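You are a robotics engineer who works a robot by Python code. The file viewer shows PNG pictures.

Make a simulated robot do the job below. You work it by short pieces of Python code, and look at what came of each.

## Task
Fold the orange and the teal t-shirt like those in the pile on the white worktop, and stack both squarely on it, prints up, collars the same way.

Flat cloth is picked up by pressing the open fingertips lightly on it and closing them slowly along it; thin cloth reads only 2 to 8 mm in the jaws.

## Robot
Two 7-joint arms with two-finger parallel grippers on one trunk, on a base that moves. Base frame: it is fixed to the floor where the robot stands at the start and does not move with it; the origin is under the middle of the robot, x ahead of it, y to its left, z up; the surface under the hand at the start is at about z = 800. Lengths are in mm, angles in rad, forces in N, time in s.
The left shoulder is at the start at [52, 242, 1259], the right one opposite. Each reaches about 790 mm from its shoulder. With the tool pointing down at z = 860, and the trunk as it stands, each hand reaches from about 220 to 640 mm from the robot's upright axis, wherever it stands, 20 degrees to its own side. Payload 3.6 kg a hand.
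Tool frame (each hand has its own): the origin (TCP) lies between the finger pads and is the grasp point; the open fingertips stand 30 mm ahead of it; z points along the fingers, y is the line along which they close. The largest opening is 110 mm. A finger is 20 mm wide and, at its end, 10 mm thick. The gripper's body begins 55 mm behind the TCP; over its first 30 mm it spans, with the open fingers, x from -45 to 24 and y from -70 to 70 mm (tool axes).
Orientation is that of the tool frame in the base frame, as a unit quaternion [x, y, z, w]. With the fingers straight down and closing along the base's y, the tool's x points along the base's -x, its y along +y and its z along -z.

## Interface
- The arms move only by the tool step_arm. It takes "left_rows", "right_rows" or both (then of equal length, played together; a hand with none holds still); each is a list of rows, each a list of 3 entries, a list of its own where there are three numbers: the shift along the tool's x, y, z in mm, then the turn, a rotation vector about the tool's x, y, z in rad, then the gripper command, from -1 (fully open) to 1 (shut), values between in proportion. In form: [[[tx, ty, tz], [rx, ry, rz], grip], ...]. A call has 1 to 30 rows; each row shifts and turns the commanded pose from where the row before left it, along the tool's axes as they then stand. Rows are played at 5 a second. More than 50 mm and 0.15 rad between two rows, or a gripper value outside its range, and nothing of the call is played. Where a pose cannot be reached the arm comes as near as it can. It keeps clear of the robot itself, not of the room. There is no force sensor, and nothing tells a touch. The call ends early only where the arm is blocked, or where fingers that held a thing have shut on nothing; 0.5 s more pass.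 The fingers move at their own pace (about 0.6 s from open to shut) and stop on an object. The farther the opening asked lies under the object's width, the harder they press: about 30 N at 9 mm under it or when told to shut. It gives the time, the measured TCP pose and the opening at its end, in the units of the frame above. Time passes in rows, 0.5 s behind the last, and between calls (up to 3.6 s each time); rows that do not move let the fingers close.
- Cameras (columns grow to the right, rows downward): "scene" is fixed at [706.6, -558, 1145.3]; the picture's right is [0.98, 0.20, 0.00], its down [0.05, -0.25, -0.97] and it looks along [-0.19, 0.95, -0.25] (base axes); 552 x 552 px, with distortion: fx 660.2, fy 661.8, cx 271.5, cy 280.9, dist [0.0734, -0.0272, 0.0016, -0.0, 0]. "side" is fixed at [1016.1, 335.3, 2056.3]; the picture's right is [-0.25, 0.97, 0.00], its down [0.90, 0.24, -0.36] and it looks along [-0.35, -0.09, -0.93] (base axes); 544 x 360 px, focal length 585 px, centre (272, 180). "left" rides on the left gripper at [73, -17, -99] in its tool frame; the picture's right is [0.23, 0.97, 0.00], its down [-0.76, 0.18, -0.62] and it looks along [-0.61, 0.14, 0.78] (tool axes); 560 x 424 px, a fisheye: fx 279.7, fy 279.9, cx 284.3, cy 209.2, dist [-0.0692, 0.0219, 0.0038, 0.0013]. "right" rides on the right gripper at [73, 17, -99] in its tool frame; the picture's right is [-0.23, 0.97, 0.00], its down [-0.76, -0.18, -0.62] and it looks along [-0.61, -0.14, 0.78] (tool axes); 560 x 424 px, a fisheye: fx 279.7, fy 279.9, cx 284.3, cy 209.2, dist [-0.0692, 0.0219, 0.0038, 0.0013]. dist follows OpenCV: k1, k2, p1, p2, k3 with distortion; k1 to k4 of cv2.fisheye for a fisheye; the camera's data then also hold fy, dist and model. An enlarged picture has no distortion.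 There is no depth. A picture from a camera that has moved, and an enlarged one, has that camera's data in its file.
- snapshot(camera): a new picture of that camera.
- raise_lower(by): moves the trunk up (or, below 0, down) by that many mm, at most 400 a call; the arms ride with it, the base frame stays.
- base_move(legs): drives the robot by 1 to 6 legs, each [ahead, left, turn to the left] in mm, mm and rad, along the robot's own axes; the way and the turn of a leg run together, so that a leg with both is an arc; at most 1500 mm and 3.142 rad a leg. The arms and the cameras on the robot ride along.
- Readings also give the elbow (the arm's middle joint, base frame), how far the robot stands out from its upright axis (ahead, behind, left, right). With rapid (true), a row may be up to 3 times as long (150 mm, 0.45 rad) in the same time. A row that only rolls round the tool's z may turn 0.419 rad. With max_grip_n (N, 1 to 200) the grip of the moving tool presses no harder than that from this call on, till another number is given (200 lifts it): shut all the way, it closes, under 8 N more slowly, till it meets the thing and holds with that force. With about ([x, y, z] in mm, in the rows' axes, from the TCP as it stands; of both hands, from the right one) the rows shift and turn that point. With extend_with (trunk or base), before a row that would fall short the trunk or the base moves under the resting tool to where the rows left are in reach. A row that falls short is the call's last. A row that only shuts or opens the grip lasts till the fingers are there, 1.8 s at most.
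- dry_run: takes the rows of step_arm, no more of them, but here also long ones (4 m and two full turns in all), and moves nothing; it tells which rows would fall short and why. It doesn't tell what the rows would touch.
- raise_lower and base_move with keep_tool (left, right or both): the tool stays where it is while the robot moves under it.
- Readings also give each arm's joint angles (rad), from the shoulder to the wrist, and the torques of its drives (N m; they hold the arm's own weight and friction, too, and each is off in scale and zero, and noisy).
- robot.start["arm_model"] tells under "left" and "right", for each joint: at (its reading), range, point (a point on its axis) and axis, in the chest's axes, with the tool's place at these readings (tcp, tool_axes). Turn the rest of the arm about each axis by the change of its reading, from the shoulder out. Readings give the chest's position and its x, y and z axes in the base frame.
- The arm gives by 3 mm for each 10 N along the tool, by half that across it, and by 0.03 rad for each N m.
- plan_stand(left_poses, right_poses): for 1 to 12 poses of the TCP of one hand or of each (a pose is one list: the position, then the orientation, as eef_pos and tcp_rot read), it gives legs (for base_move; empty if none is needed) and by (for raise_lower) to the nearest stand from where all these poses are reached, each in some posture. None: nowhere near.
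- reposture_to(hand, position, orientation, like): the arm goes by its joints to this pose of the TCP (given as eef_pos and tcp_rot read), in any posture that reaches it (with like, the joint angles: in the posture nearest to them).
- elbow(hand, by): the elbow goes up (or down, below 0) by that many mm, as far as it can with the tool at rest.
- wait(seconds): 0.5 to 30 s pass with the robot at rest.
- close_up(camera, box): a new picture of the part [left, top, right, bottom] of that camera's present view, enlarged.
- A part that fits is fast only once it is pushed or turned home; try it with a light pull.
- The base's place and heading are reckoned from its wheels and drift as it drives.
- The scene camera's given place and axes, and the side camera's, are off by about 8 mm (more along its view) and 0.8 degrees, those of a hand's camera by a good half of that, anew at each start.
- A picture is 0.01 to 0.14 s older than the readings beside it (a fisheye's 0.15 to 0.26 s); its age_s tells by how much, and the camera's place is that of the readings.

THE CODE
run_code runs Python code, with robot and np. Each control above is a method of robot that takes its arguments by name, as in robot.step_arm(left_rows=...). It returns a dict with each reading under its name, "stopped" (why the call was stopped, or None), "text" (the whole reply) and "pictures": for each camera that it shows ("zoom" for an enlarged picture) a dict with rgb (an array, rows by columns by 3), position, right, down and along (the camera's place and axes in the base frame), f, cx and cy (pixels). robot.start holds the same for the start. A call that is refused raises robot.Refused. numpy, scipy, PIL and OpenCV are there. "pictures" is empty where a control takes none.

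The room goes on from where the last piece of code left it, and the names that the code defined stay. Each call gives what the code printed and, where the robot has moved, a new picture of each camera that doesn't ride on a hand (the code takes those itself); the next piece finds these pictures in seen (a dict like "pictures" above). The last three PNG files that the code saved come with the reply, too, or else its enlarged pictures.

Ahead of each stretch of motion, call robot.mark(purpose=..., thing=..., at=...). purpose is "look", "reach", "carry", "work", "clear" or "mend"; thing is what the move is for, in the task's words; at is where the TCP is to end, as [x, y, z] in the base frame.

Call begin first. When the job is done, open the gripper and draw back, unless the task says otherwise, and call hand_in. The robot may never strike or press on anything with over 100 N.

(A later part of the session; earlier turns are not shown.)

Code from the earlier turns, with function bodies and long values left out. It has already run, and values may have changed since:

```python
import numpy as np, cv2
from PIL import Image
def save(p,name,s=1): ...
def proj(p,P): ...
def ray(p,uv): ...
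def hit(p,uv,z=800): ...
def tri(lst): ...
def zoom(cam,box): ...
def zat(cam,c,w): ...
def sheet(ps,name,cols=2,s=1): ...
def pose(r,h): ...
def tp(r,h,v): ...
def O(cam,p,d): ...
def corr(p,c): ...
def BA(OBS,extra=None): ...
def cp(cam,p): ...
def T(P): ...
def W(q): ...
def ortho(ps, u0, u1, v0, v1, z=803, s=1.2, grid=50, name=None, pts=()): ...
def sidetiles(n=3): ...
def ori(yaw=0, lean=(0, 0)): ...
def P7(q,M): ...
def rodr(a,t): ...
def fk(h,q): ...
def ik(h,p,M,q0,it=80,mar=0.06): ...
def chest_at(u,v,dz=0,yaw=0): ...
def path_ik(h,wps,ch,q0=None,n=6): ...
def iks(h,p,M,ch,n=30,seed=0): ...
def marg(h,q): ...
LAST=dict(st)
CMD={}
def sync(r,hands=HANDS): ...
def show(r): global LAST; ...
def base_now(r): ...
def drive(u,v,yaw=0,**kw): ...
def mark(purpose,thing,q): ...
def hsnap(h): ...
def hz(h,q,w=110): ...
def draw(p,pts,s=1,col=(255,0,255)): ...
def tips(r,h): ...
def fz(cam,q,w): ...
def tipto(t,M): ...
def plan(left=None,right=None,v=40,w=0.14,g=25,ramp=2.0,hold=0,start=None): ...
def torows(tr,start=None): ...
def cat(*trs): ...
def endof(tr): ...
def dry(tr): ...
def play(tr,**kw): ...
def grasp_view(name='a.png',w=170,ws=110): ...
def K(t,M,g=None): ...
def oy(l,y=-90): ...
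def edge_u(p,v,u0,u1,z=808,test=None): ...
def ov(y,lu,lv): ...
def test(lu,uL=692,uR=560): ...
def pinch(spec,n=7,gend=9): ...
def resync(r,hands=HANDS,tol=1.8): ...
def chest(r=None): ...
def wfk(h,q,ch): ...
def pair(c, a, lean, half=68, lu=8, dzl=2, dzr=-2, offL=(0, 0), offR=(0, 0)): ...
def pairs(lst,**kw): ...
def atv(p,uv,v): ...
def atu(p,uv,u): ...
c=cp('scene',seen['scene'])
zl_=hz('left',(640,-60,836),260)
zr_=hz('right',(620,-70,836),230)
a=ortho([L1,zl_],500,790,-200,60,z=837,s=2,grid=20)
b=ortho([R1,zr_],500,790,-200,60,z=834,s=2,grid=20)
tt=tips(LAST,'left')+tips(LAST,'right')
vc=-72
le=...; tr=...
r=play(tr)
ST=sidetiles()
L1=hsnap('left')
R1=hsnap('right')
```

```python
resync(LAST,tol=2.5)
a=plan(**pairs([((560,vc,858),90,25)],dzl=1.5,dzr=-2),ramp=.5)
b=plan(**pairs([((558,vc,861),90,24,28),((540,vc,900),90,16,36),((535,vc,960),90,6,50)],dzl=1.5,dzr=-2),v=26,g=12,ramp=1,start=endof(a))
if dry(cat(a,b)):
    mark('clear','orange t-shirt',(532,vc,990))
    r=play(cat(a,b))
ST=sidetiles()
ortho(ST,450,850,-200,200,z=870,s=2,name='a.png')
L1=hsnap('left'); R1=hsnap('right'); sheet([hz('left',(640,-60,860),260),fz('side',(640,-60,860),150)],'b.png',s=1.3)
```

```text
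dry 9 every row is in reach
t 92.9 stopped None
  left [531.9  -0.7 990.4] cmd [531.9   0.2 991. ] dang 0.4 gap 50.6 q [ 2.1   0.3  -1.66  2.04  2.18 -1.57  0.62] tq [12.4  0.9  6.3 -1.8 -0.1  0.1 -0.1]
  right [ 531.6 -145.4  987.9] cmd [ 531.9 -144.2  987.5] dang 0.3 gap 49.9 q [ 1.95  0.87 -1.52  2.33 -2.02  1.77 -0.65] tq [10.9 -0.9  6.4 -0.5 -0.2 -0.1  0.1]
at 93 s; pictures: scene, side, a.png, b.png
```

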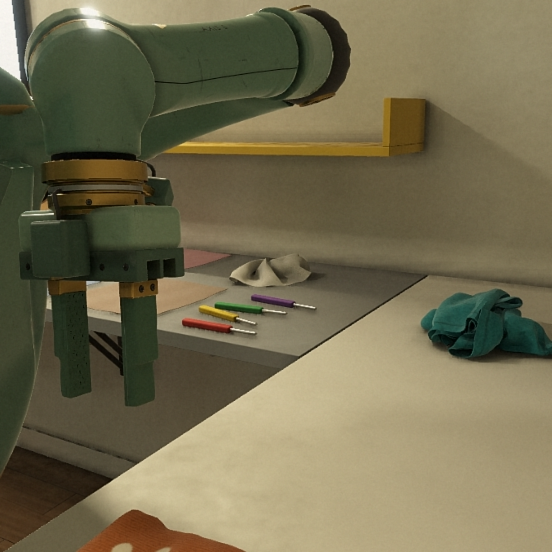

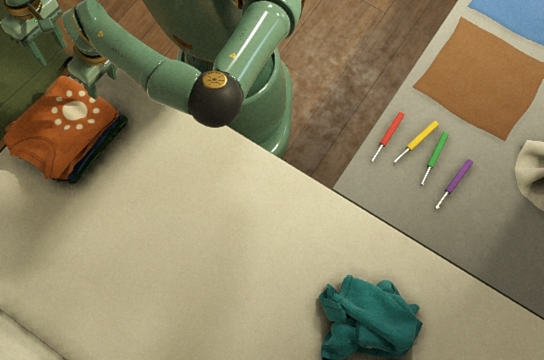

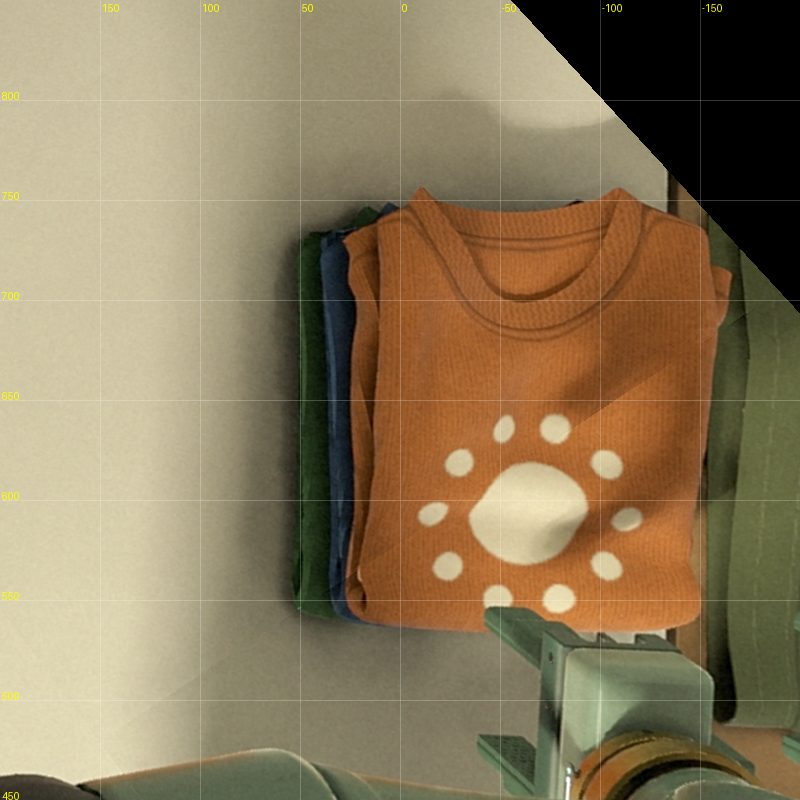

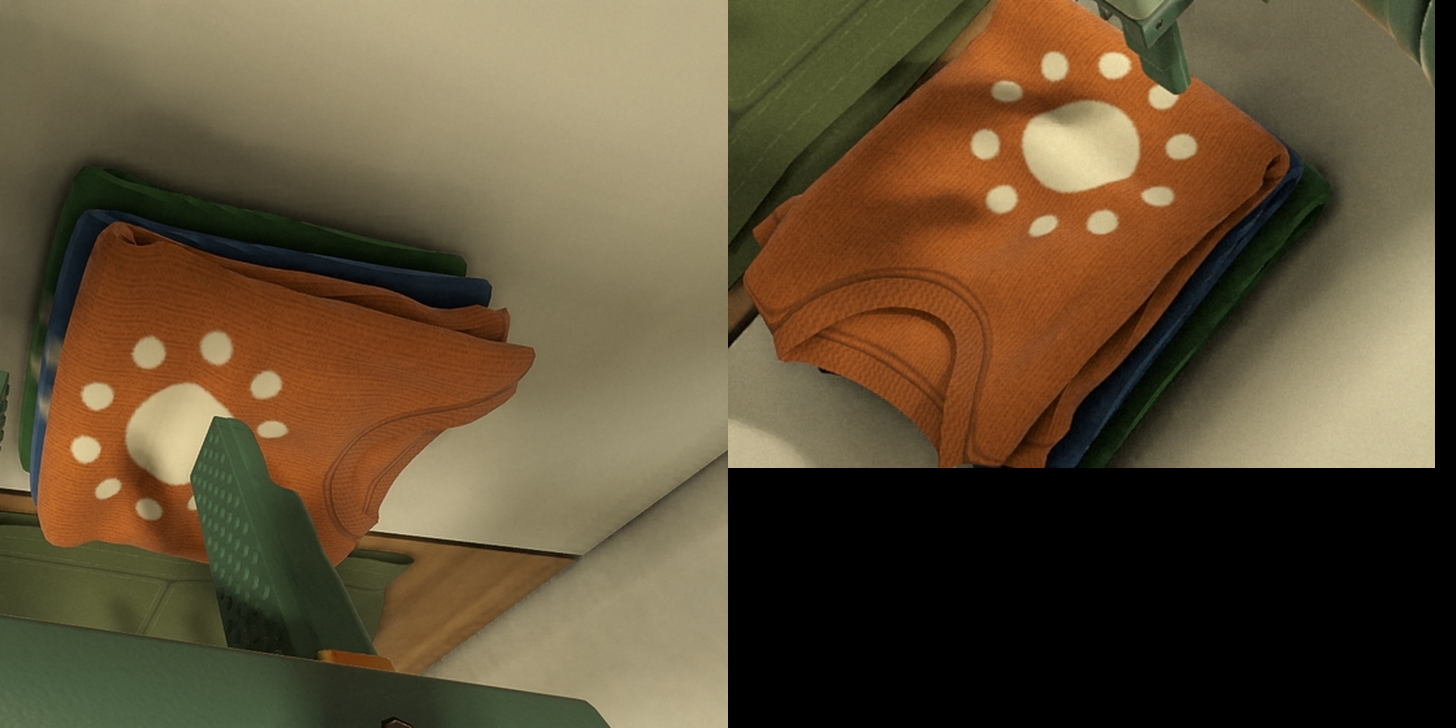

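```python
def bright(p,g=0.7,s=1):
    a=np.asarray(p['rgb'] if isinstance(p,dict) else p).astype(float)/255
    a=(255*np.clip(a*1.25,0,1)**g).astype(np.uint8)
    if s!=1: a=cv2.resize(a,None,fx=s,fy=s,interpolation=cv2.INTER_CUBIC)
    return a
t1=cp('scene',zoom('scene',[412,278,504,370])); t2=cp('scene',zoom('scene',[460,278,552,370]))
t3=cp('side',zoom('side',[310,268,400,328])); t4=cp('side',zoom('side',[310,300,400,360]))
Image.fromarray(bright(t1,s=2)).save('a.png'); Image.fromarray(bright(t2,s=2)).save('b.png')
sheet([bright(t3,s=2),bright(t4,s=2)],'c.png',cols=1)
```

```text
at 93 s; pictures: a.png, b.png, c.png
```

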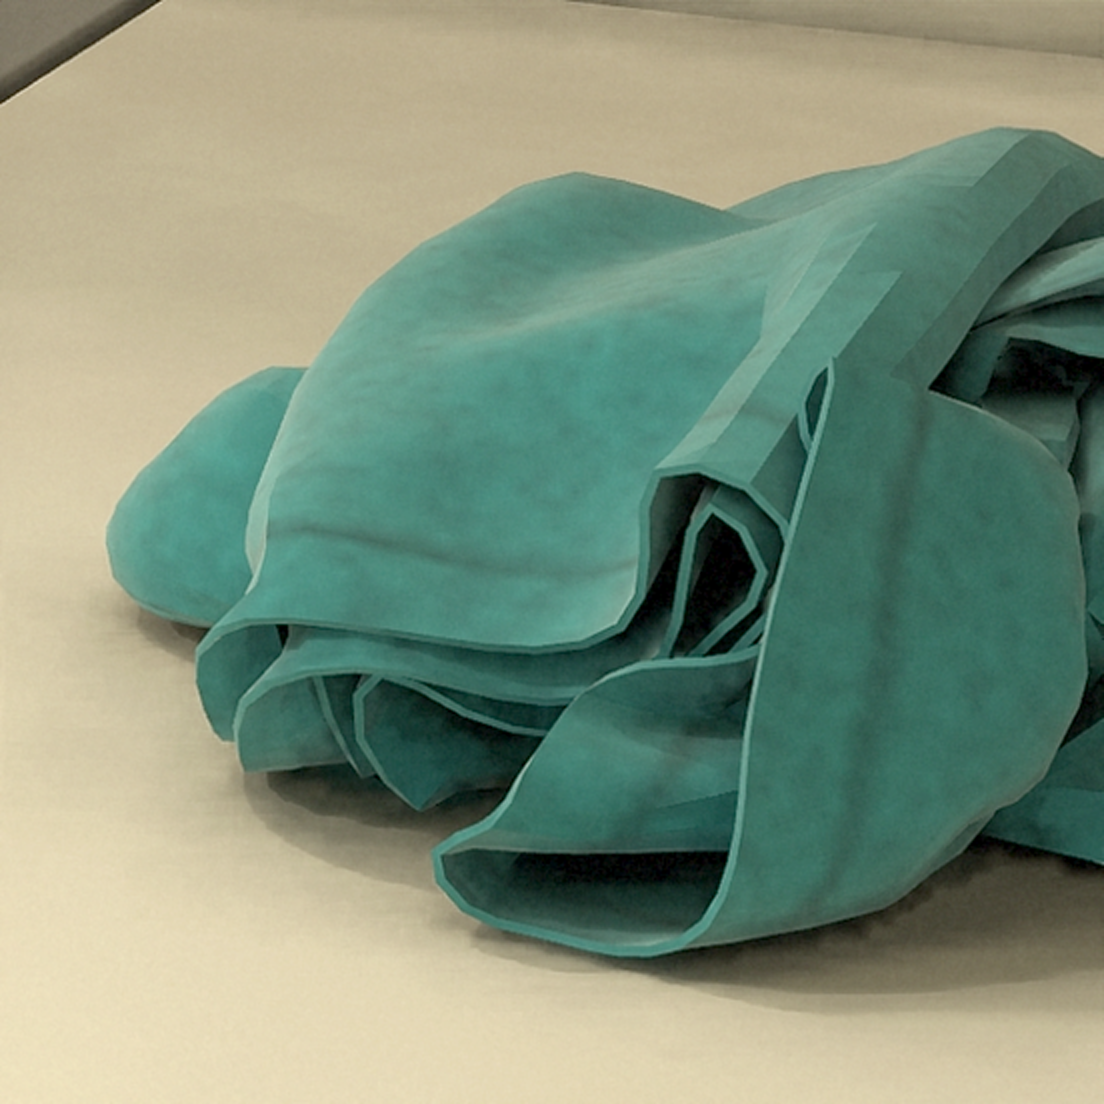

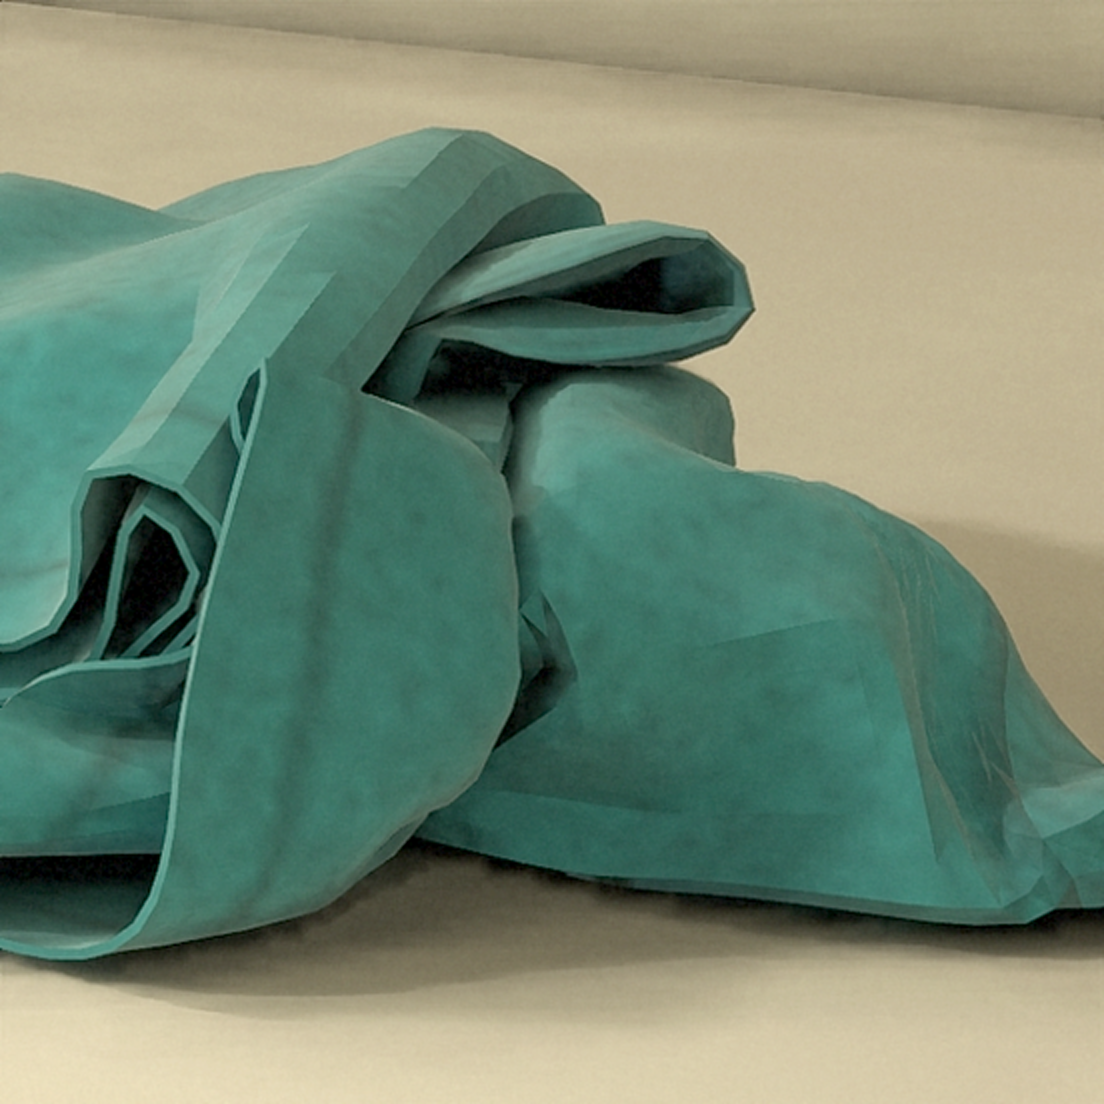

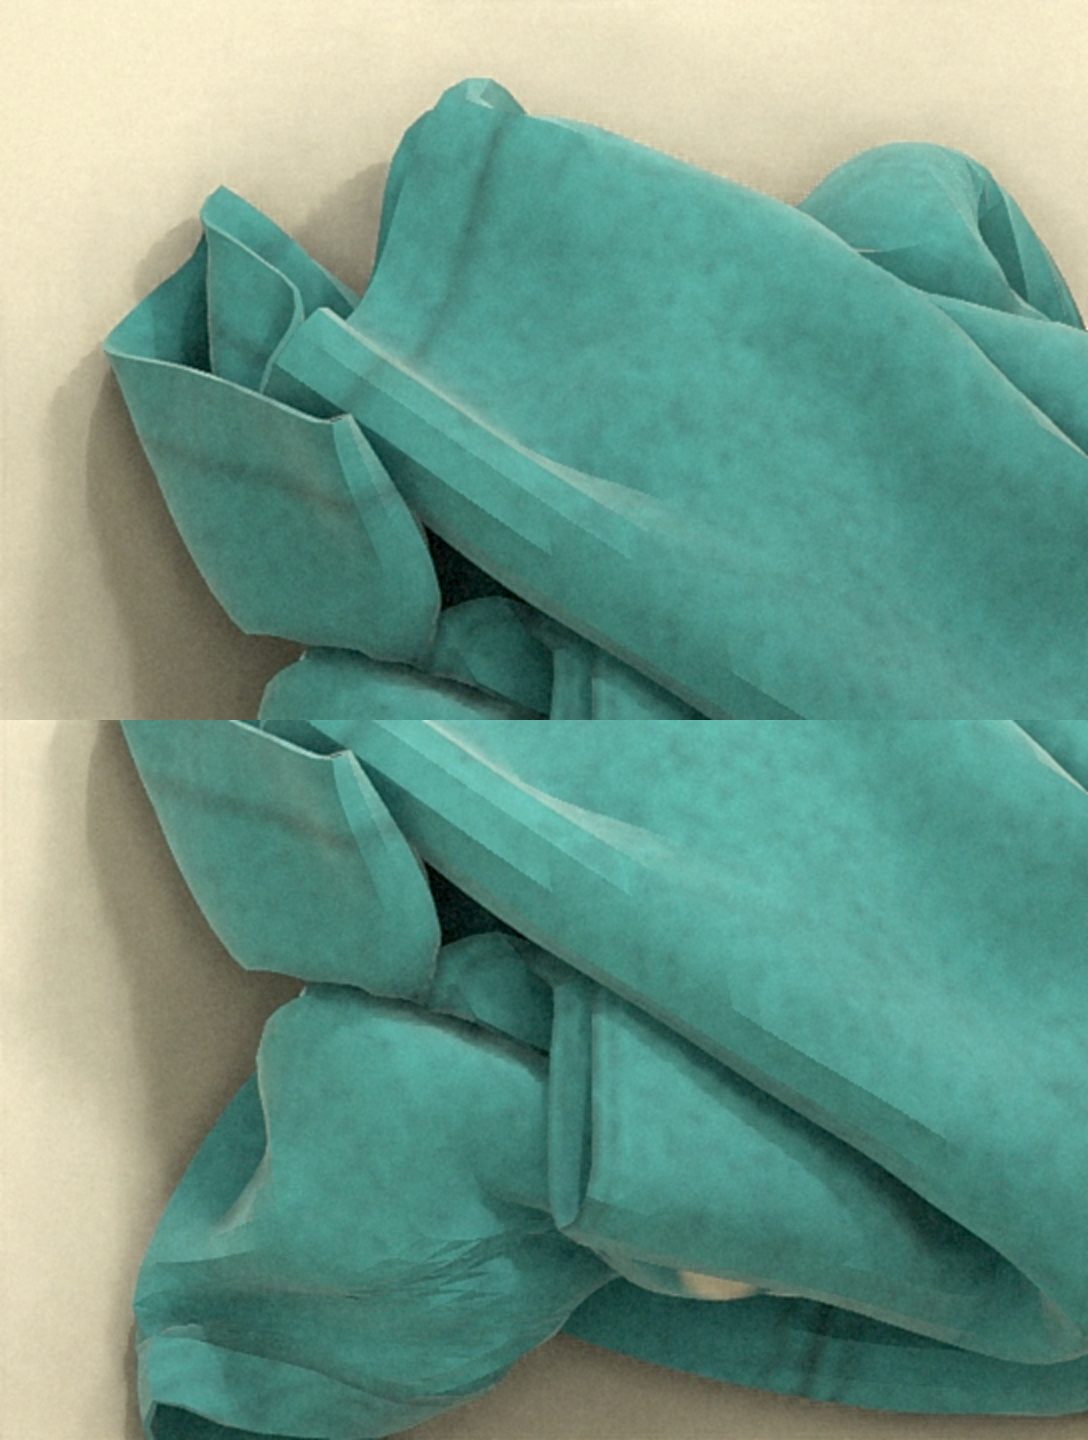

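```python
def tri2(*l):
    X,e=tri([(p,np.array(uv,float)) for p,uv in l]); return T(X).round(1),np.round(e,1)
for n,a,b in (('P1',(831,359),(347,414)),('st1',(928,398),(390,490)),('low',(690,948),(104,348)),('C2',(436,855),(221,187)),('in',(600,682),(300,305)),('hump',(660,470),(322,310)),('hump2',(745,480),(275,355)),('hemL',(245,622),(440,105)),('seam',(1075,480),(440,610))):
    print(n,*tri2((t1,np.array(a)/2),(t3,np.array(b)/2)))
print('loop',*tri2((t2,np.array((752,310))/2),(t4,np.array((567,1228-720))/2)))
```

```text
P1 [632.  656.  870.4] [0.6 0.6]
st1 [639.3 668.9 863.6] [2.4 2.4]
low [631.8 614.6 806.4] [1.5 1.5]
C2 [598.5 617.2 811.9] [0.3 0.3]
in [611.7 639.7 829.8] [0.6 0.6]
hump [616.1 643.4 857. ] [0.2 0.2]
hump2 [627.1 640.7 858. ] [0.2 0.2]
hemL [567.2 641.7 829.6] [1.7 1.7]
seam [651.6 686.8 850.7] [4.7 4.7]
loop [676.8 726.4 865.4] [0. 0.]
at 93 s; pictures: none, as the robot has not moved
```

```python
def frame(z,y):
    z=np.array(z,float); z/=np.linalg.norm(z); y=np.array(y,float); y-=z*(y@z); y/=np.linalg.norm(y); return np.stack([np.cross(y,z),y,z],1)
P1=np.array([632,656,870.]); MG=frame((0.36,0.36,-0.86),(0.88,-0.40,0.2))
mark('reach','teal t-shirt',P1-30*MG[:,2]-70*MG[:,2])
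r=drive(150,300)
tr=plan(left=[K((565,480,965),ori(-103,(10,5)),40),K(P1-70*MG[:,2],MG,30)],v=42)
if dry(tr): r=play(tr)
L1=hsnap('left'); za=hz('left',P1+[0,0,-15],200)
kp=[P1,(631.8,614.6,806.4),(598.5,617.2,811.9),(616.1,643.4,857)]
sheet([draw(dict(L1,rgb=bright(L1)),kp),draw(dict(za,rgb=bright(za)),kp)],'a.png',s=1.4)
tt=tips(LAST,'left')
sheet([draw(fz('scene',P1+[0,0,20],130),tt+kp),draw(fz('side',P1,130),tt+kp)],'b.png',s=1.3)
```

```text
t 95.2 stopped None
  left [544.1 297.7 990.2] cmd [544.1 297.7 990.2] dang 0.0 gap 50.6 q [ 2.09  0.3  -1.66  2.04  2.17 -1.57  0.62] tq [12.4  1.5  6.3 -1.5 -0.   0.1 -0.1]
  right [543.8 152.9 987.4] cmd [543.8 152.9 987.4] dang 0.0 gap 49.9 q [ 1.95  0.87 -1.52  2.33 -2.02  1.77 -0.65] tq [10.9 -1.8  6.5 -0.7 -0.1 -0.   0.1]
  base (array([145.587, 303.708]), np.float64(0.005145252512024634)) chest [ 224.  304. 1120.] [ 0.924 -0.318 -0.214]
dry 10 every row is in reach
t 97.8 stopped None
  left [595.9 620.2 957. ] cmd [596.  620.  956.1] dang 0.3 gap 29.5 q [ 2.08  1.1  -1.89  2.35  1.85 -2.07 -0.01] tq [10.2 -2.   5.1 -0.6 -0.3 -0.4 -0. ]
  right [543.7 152.6 987.3] cmd [543.8 152.9 987.4] dang 0.0 gap 49.9 q [ 1.95  0.87 -1.52  2.33 -2.02  1.77 -0.65] tq [11.5 -1.5  6.2 -0.6 -0.1 -0.   0.1]
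at 98 s; pictures: scene, side, a.png, b.png
```

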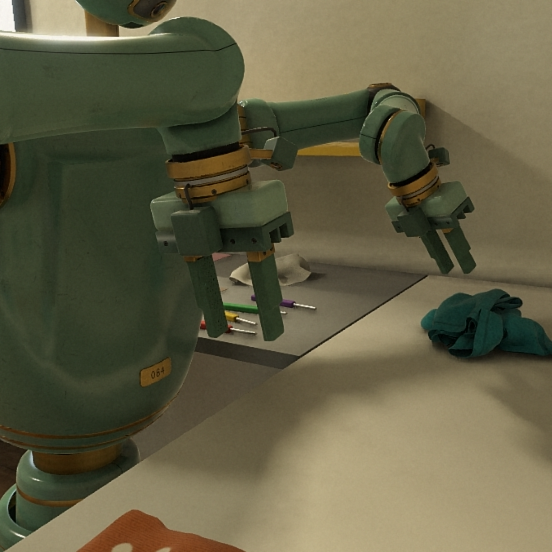

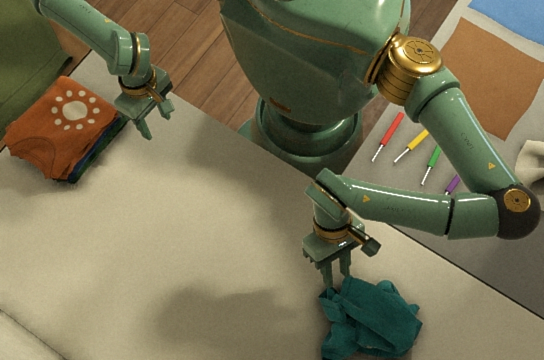

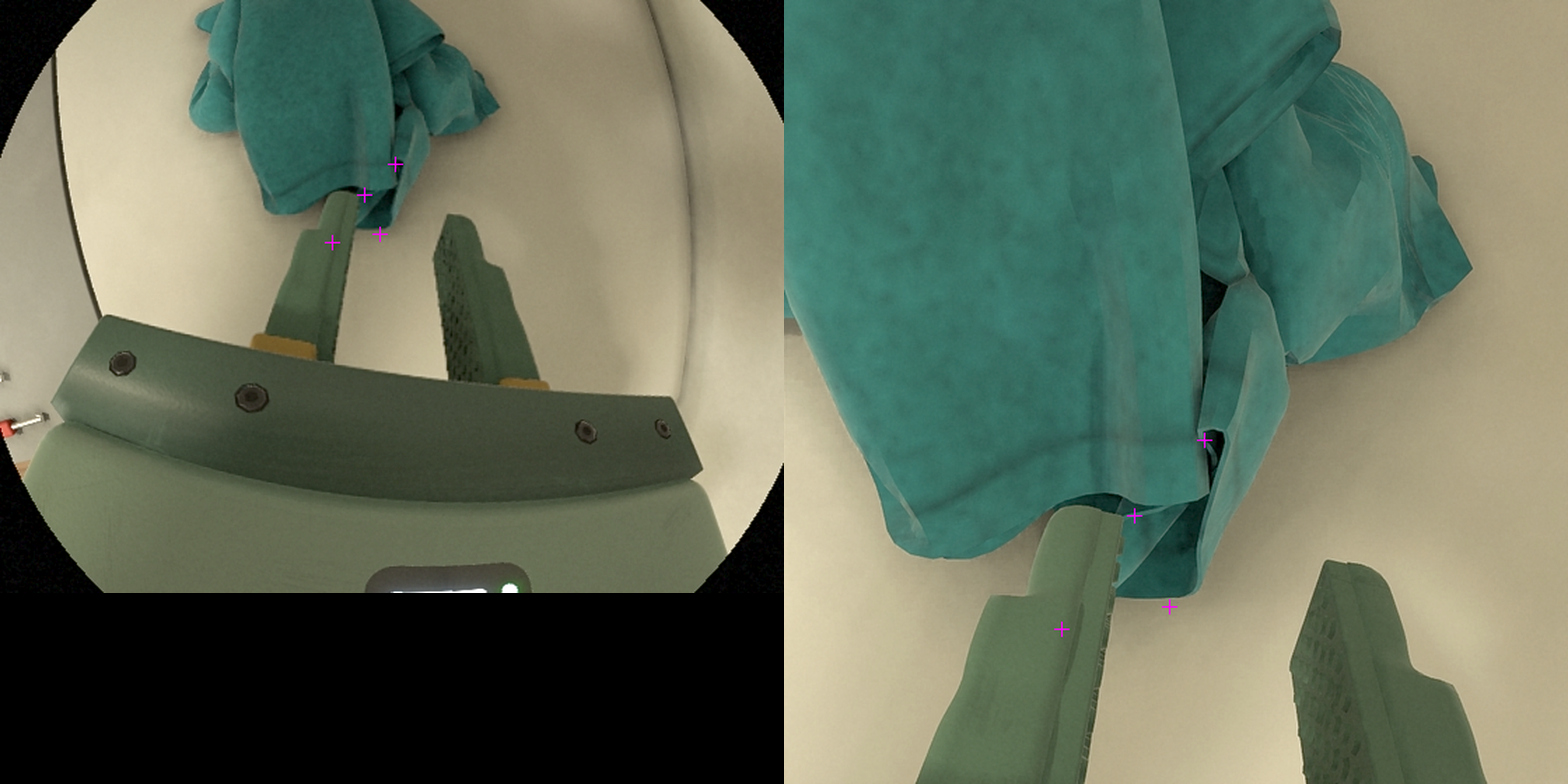

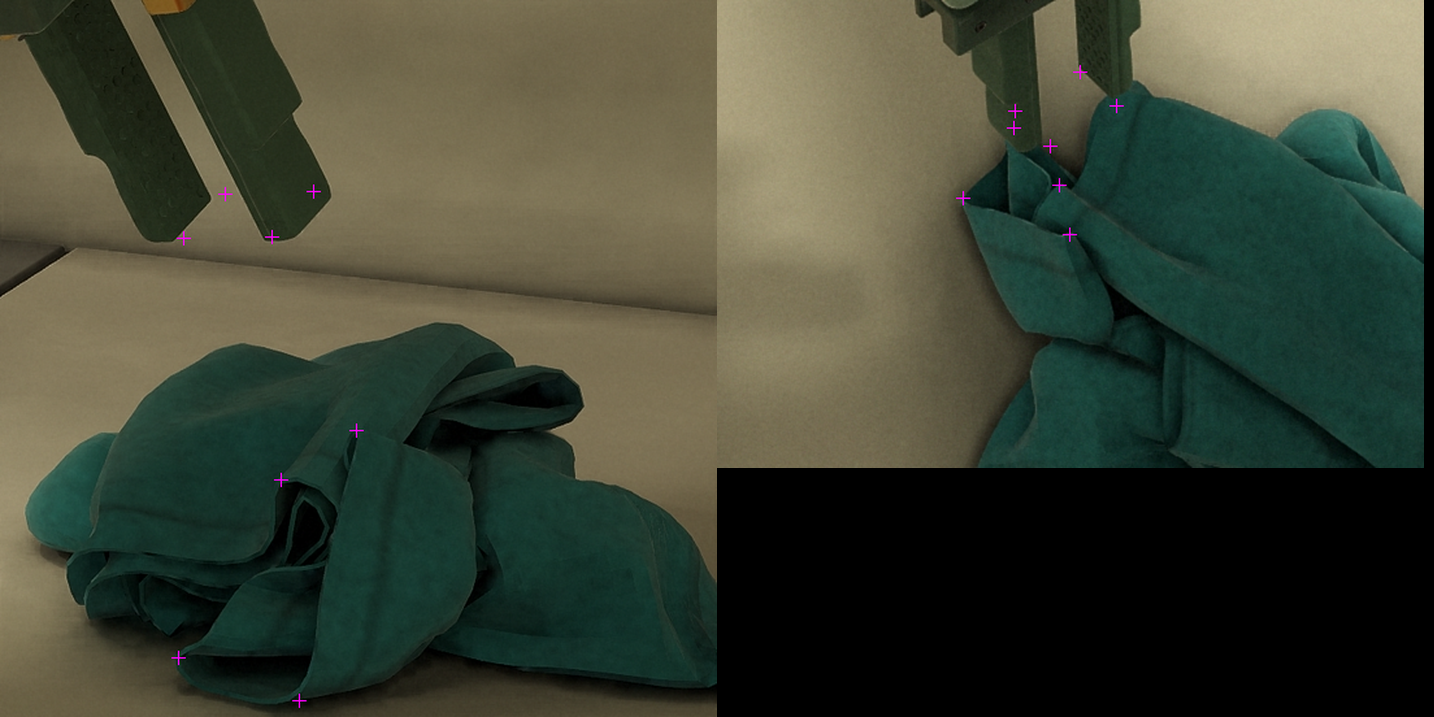

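```python
P1t=P1+[3.5,1,0.5]
print(proj(za,W(P1t)))
y=MG[:,1]; z=MG[:,2]
mark('reach','teal t-shirt',P1t-15*z)
tr=plan(left=[K(P1t+5*y-20*z,MG,24),K(P1t+5*y+16*z,MG,24)],v=18)
if dry(tr): r=play(tr)
za=hz('left',P1t,160)
sheet([bright(za),bright(fz('scene',P1,100)),bright(fz('side',P1,95))],'a.png',s=1.2)
```

```text
[310.509 308.55 ]
dry 7 every row is in reach
t 100.3 stopped None
  left [635.2 649.  884.5] cmd [634.9 649.9 883.6] dang 0.2 gap 25.4 q [ 1.84  1.1  -1.88  2.17  1.51 -1.83 -0.22] tq [10.9 -1.2  6.2  0.9 -0.3 -0.4 -0.1]
  right [543.8 152.5 987.3] cmd [543.8 152.9 987.4] dang 0.2 gap 49.9 q [ 1.95  0.87 -1.52  2.33 -2.02  1.77 -0.65] tq [11.6 -1.6  6.4 -0.8 -0.  -0.1  0.1]
at 100 s; pictures: scene, side, a.png
```

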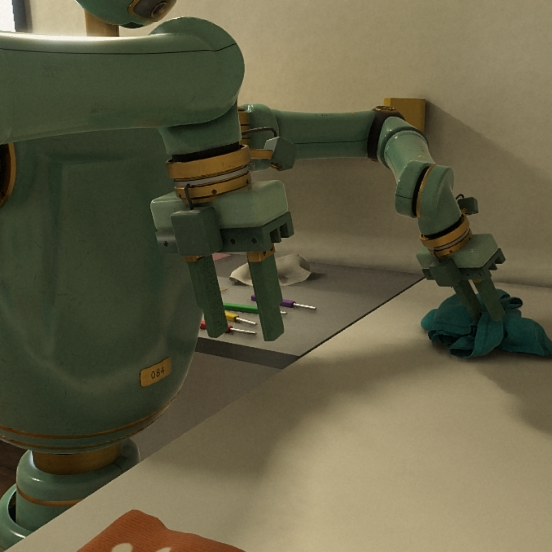

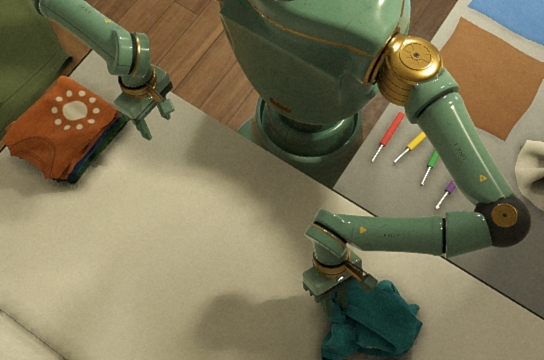

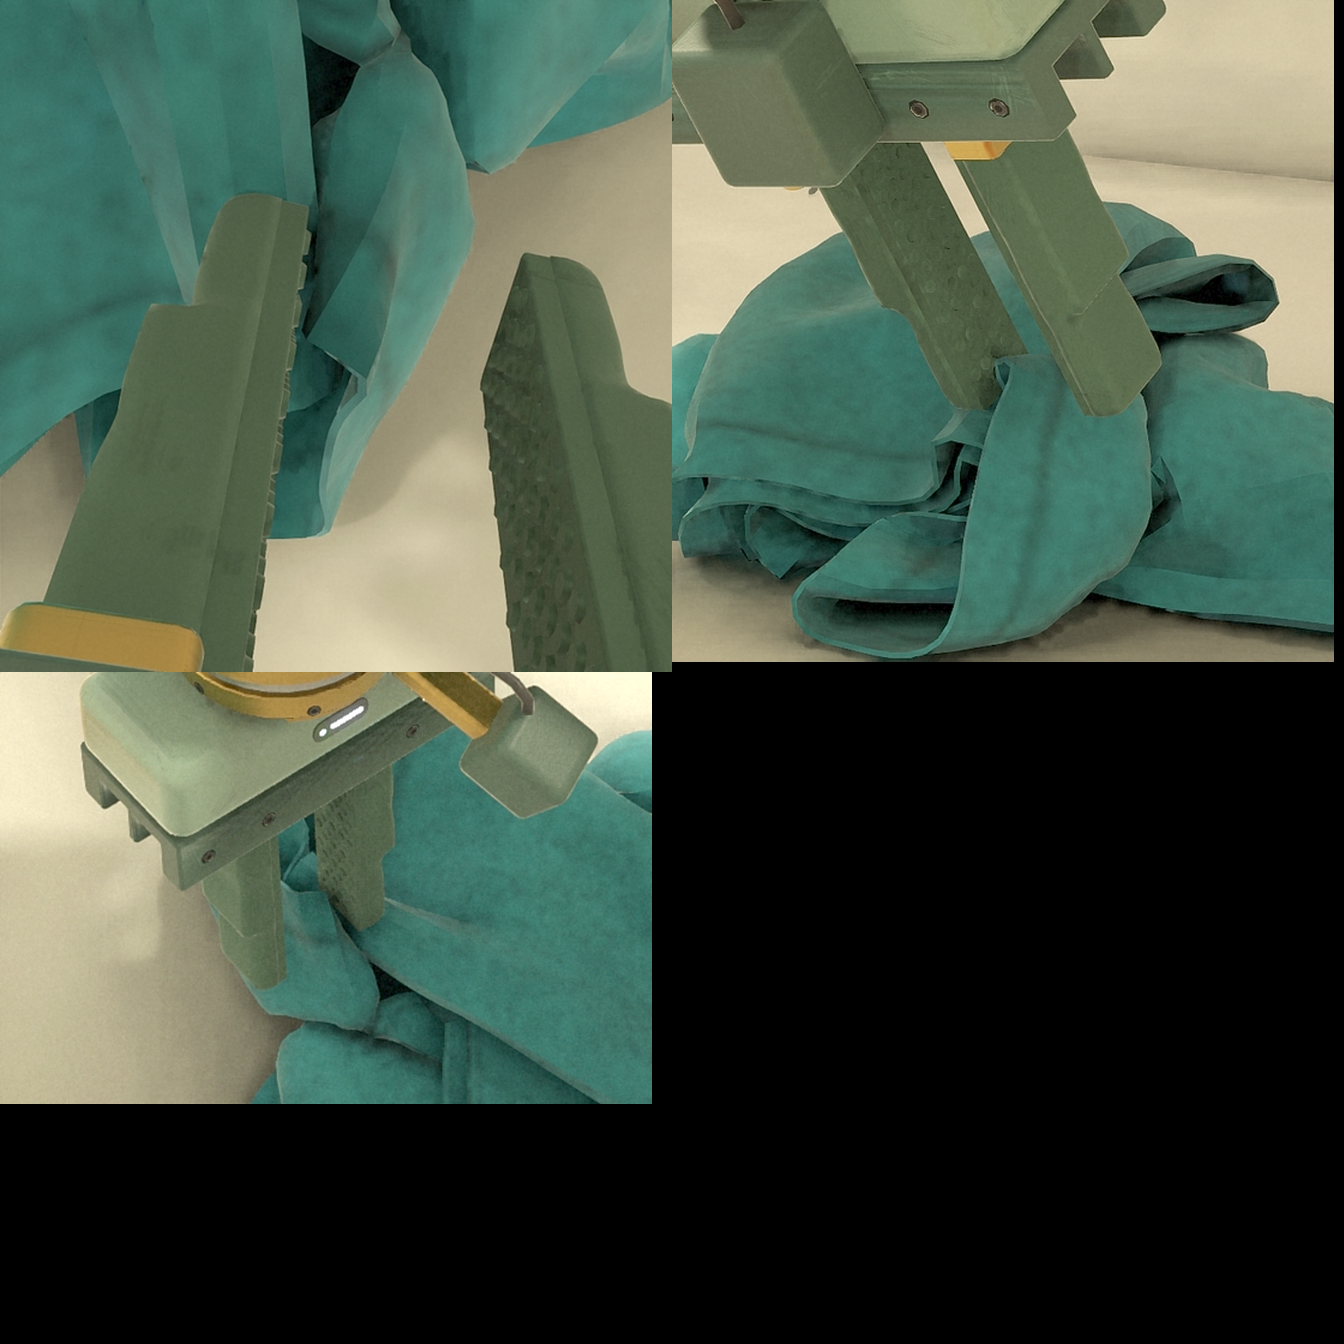

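```python
mark('reach','teal t-shirt',P1t-11*z)
r=play(pinch({'left':(P1t-3*y+20*z,MG)},n=3))
r=play({'left':[tuple(CMD['left'])]}) if r['left_finger_gap']>8 else r
print(r['left_finger_gap'])
za=hz('left',P1t,160)
sheet([bright(za),bright(fz('scene',P1,100))],'a.png',s=1.2)
```

```text
t 101.1 stopped None
  left [629.3 654.3 879.8] cmd [629.2 654.6 878.5] dang 0.3 gap 2.2 q [ 1.83  1.13 -1.89  2.19  1.48 -1.82 -0.22] tq [ 9.8  0.   6.   0.3 -0.5 -0.4 -0.2]
  right [543.7 152.6 987.3] cmd [543.8 152.9 987.4] dang 0.0 gap 49.9 q [ 1.95  0.87 -1.52  2.33 -2.02  1.77 -0.65] tq [11.4 -0.6  6.7 -1.  -0.1 -0.1  0.1]
2.2
at 101 s; pictures: scene, side, a.png
```

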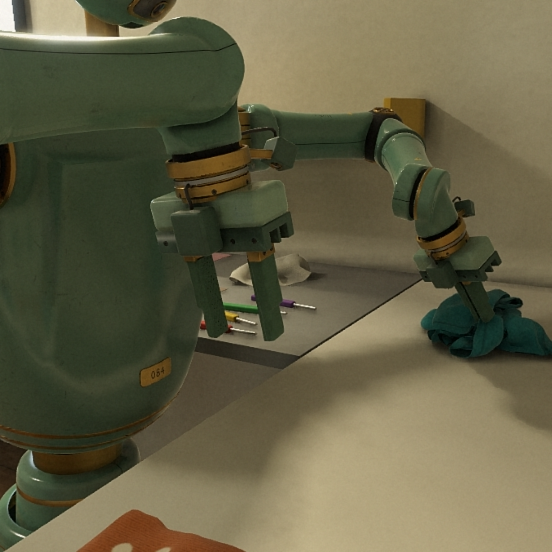

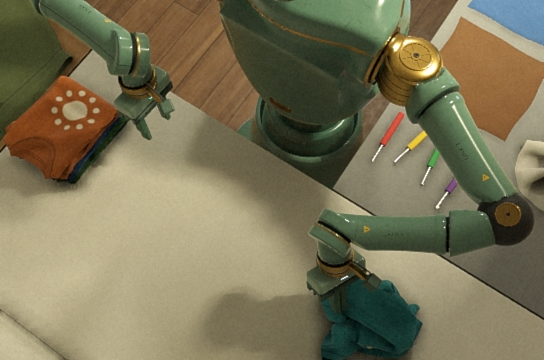

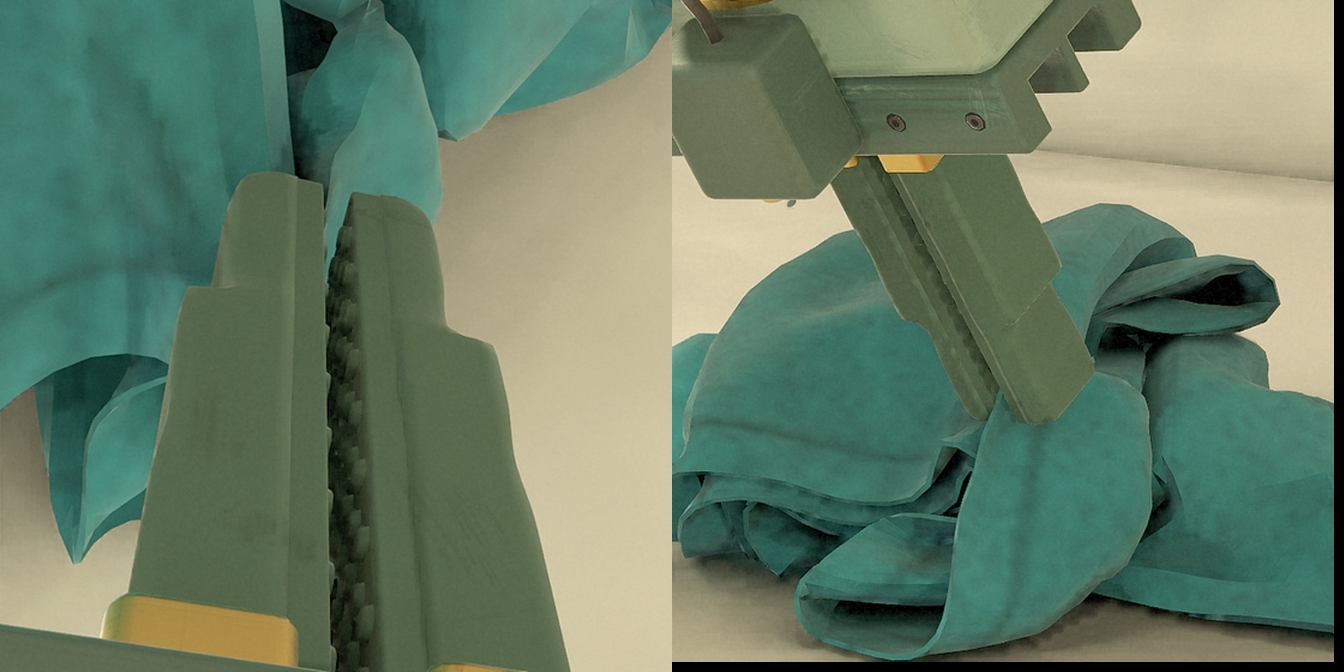

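```python
print(CMD['left'][0],LAST['t'])
mark('work','teal t-shirt',(630,470,1380))
tr=plan(left=[K((640,625,930),ori(-105,(18,14)),0),K((640,550,1010),ori(-95,(18,6)),0),K((640,470,1090),ori(-90,(18,0)),0)],v=30)
if dry(tr):
    r=play(tr)
    if r['left_finger_gap']>1.2:
        r=robot.raise_lower(by=270); sync(r); CMD['left'][2]=0; show(r); print(T(r['chest position']),r['chest axes'][0],r['trunk travel left (down, up)'])
save(cp('scene',robot.snapshot(camera='scene')['pictures']['scene']),'x.png')
Image.fromarray(bright(robot.snapshot(camera='scene')['pictures']['scene'],s=2)).save('a.png')
L1=hsnap('left'); R1=hsnap('right'); sheet([bright(L1),bright(R1)],'b.png',s=1.3)
```

```text
[629.224 654.614 878.495] 101.1
dry 13 every row is in reach
t 104.3 stopped None
  left [ 630.3  468.5 1119.6] cmd [ 630.7  470.  1118.5] dang 0.5 gap 2.2 q [ 2.37  0.72 -1.65  1.96  2.41 -1.93  0.28] tq [11.5 -1.   5.8 -3.  -0.3  0.  -0.1]
  right [543.8 152.5 987.2] cmd [543.8 152.9 987.4] dang 0.2 gap 49.9 q [ 1.95  0.87 -1.52  2.33 -2.02  1.77 -0.65] tq [11.5 -0.9  6.6 -1.  -0.1 -0.1  0.1]
t 108.3 stopped None
  left [ 631.1  468.9 1388.7] cmd [ 631.1  468.9 1388.7] dang 0.0 gap 2.2 q [ 2.09  0.63 -1.66  1.69  2.33 -1.91  0.1 ] tq [14.4 -1.   6.8 -2.8 -0.1 -0.1 -0.1]
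  right [ 544.6  152.6 1256.7] cmd [ 544.6  152.6 1256.7] dang 0.0 gap 49.9 q [ 1.74  0.8  -1.55  2.07 -2.04  1.76 -0.83] tq [13.9 -1.4  7.1 -0.7 -0.1  0.1  0. ]
[ 157.065  303.87  1389.4  ] [0.9453, -0.325, -0.0275] [-504.0, 259.0]
at 110 s; pictures: scene, side, x.png, a.png, b.png
```

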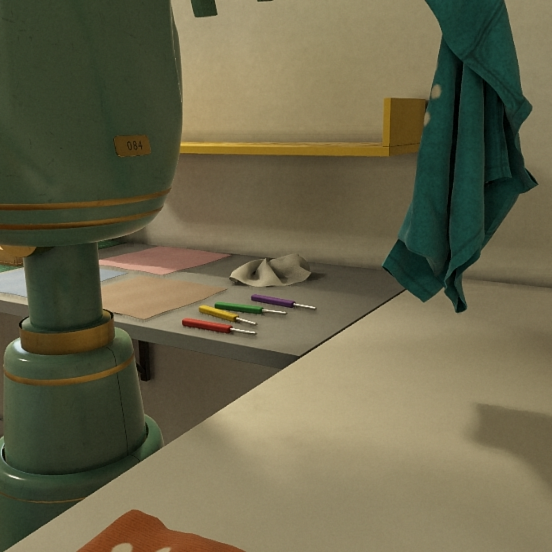

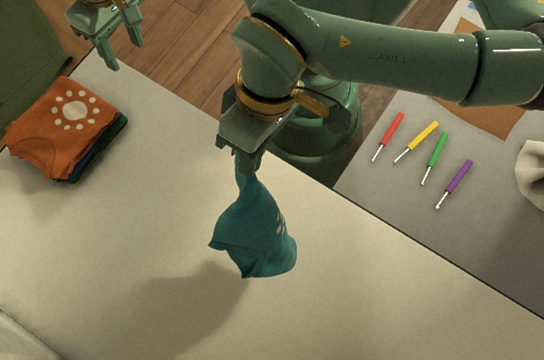

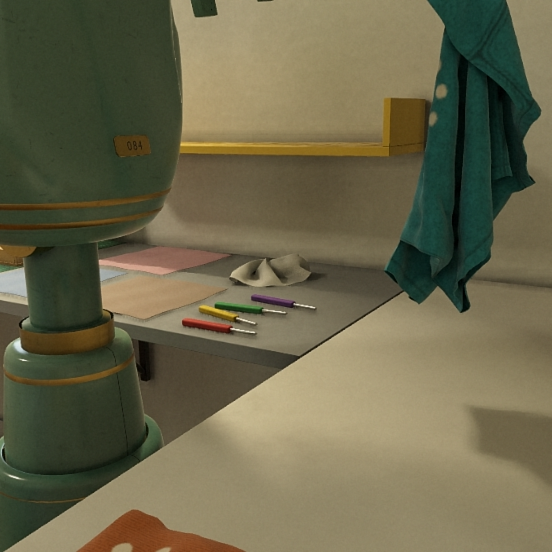

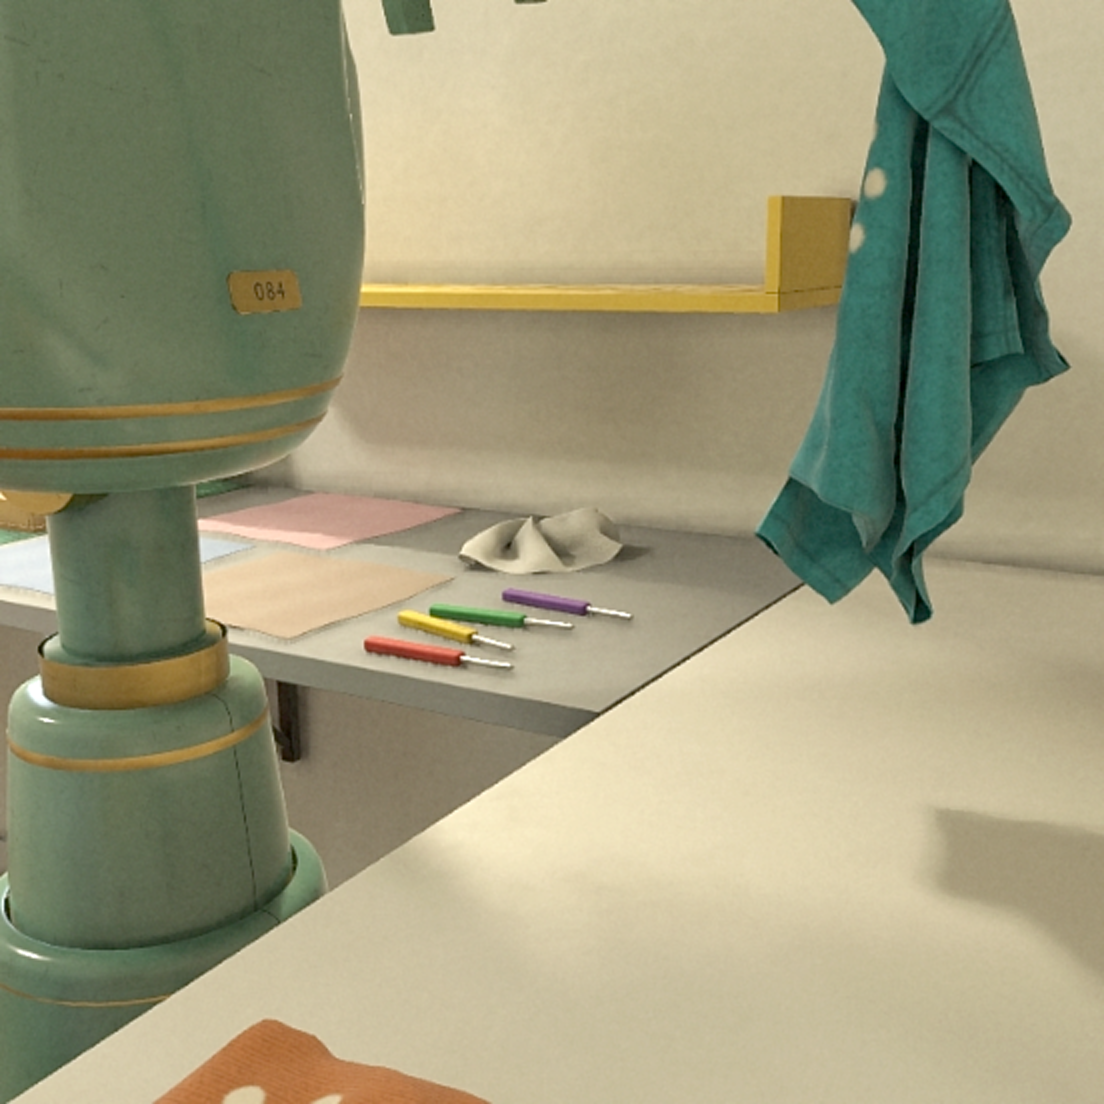

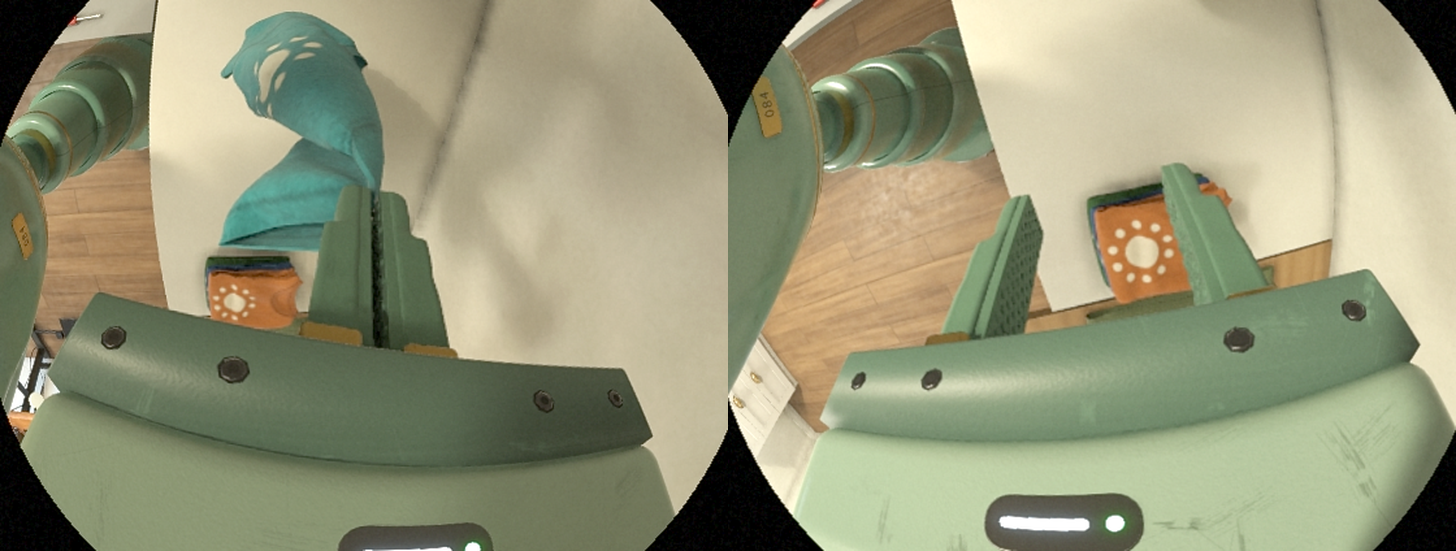

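```python
h1=cp('scene',zoom('scene',[372,0,552,180])); h2=cp('scene',zoom('scene',[372,140,552,320]))
sheet([bright(h1,s=1.6),bright(h2,s=1.6)],'a.png',cols=1)
h3=cp('side',zoom('side',[170,160,350,280])); Image.fromarray(bright(h3,s=2.2)).save('b.png')
h4=cp('left',zoom('left',[150,0,350,200])); Image.fromarray(bright(h4,s=1.8)).save('c.png')
```

```text
at 110 s; pictures: a.png, b.png, c.png
```

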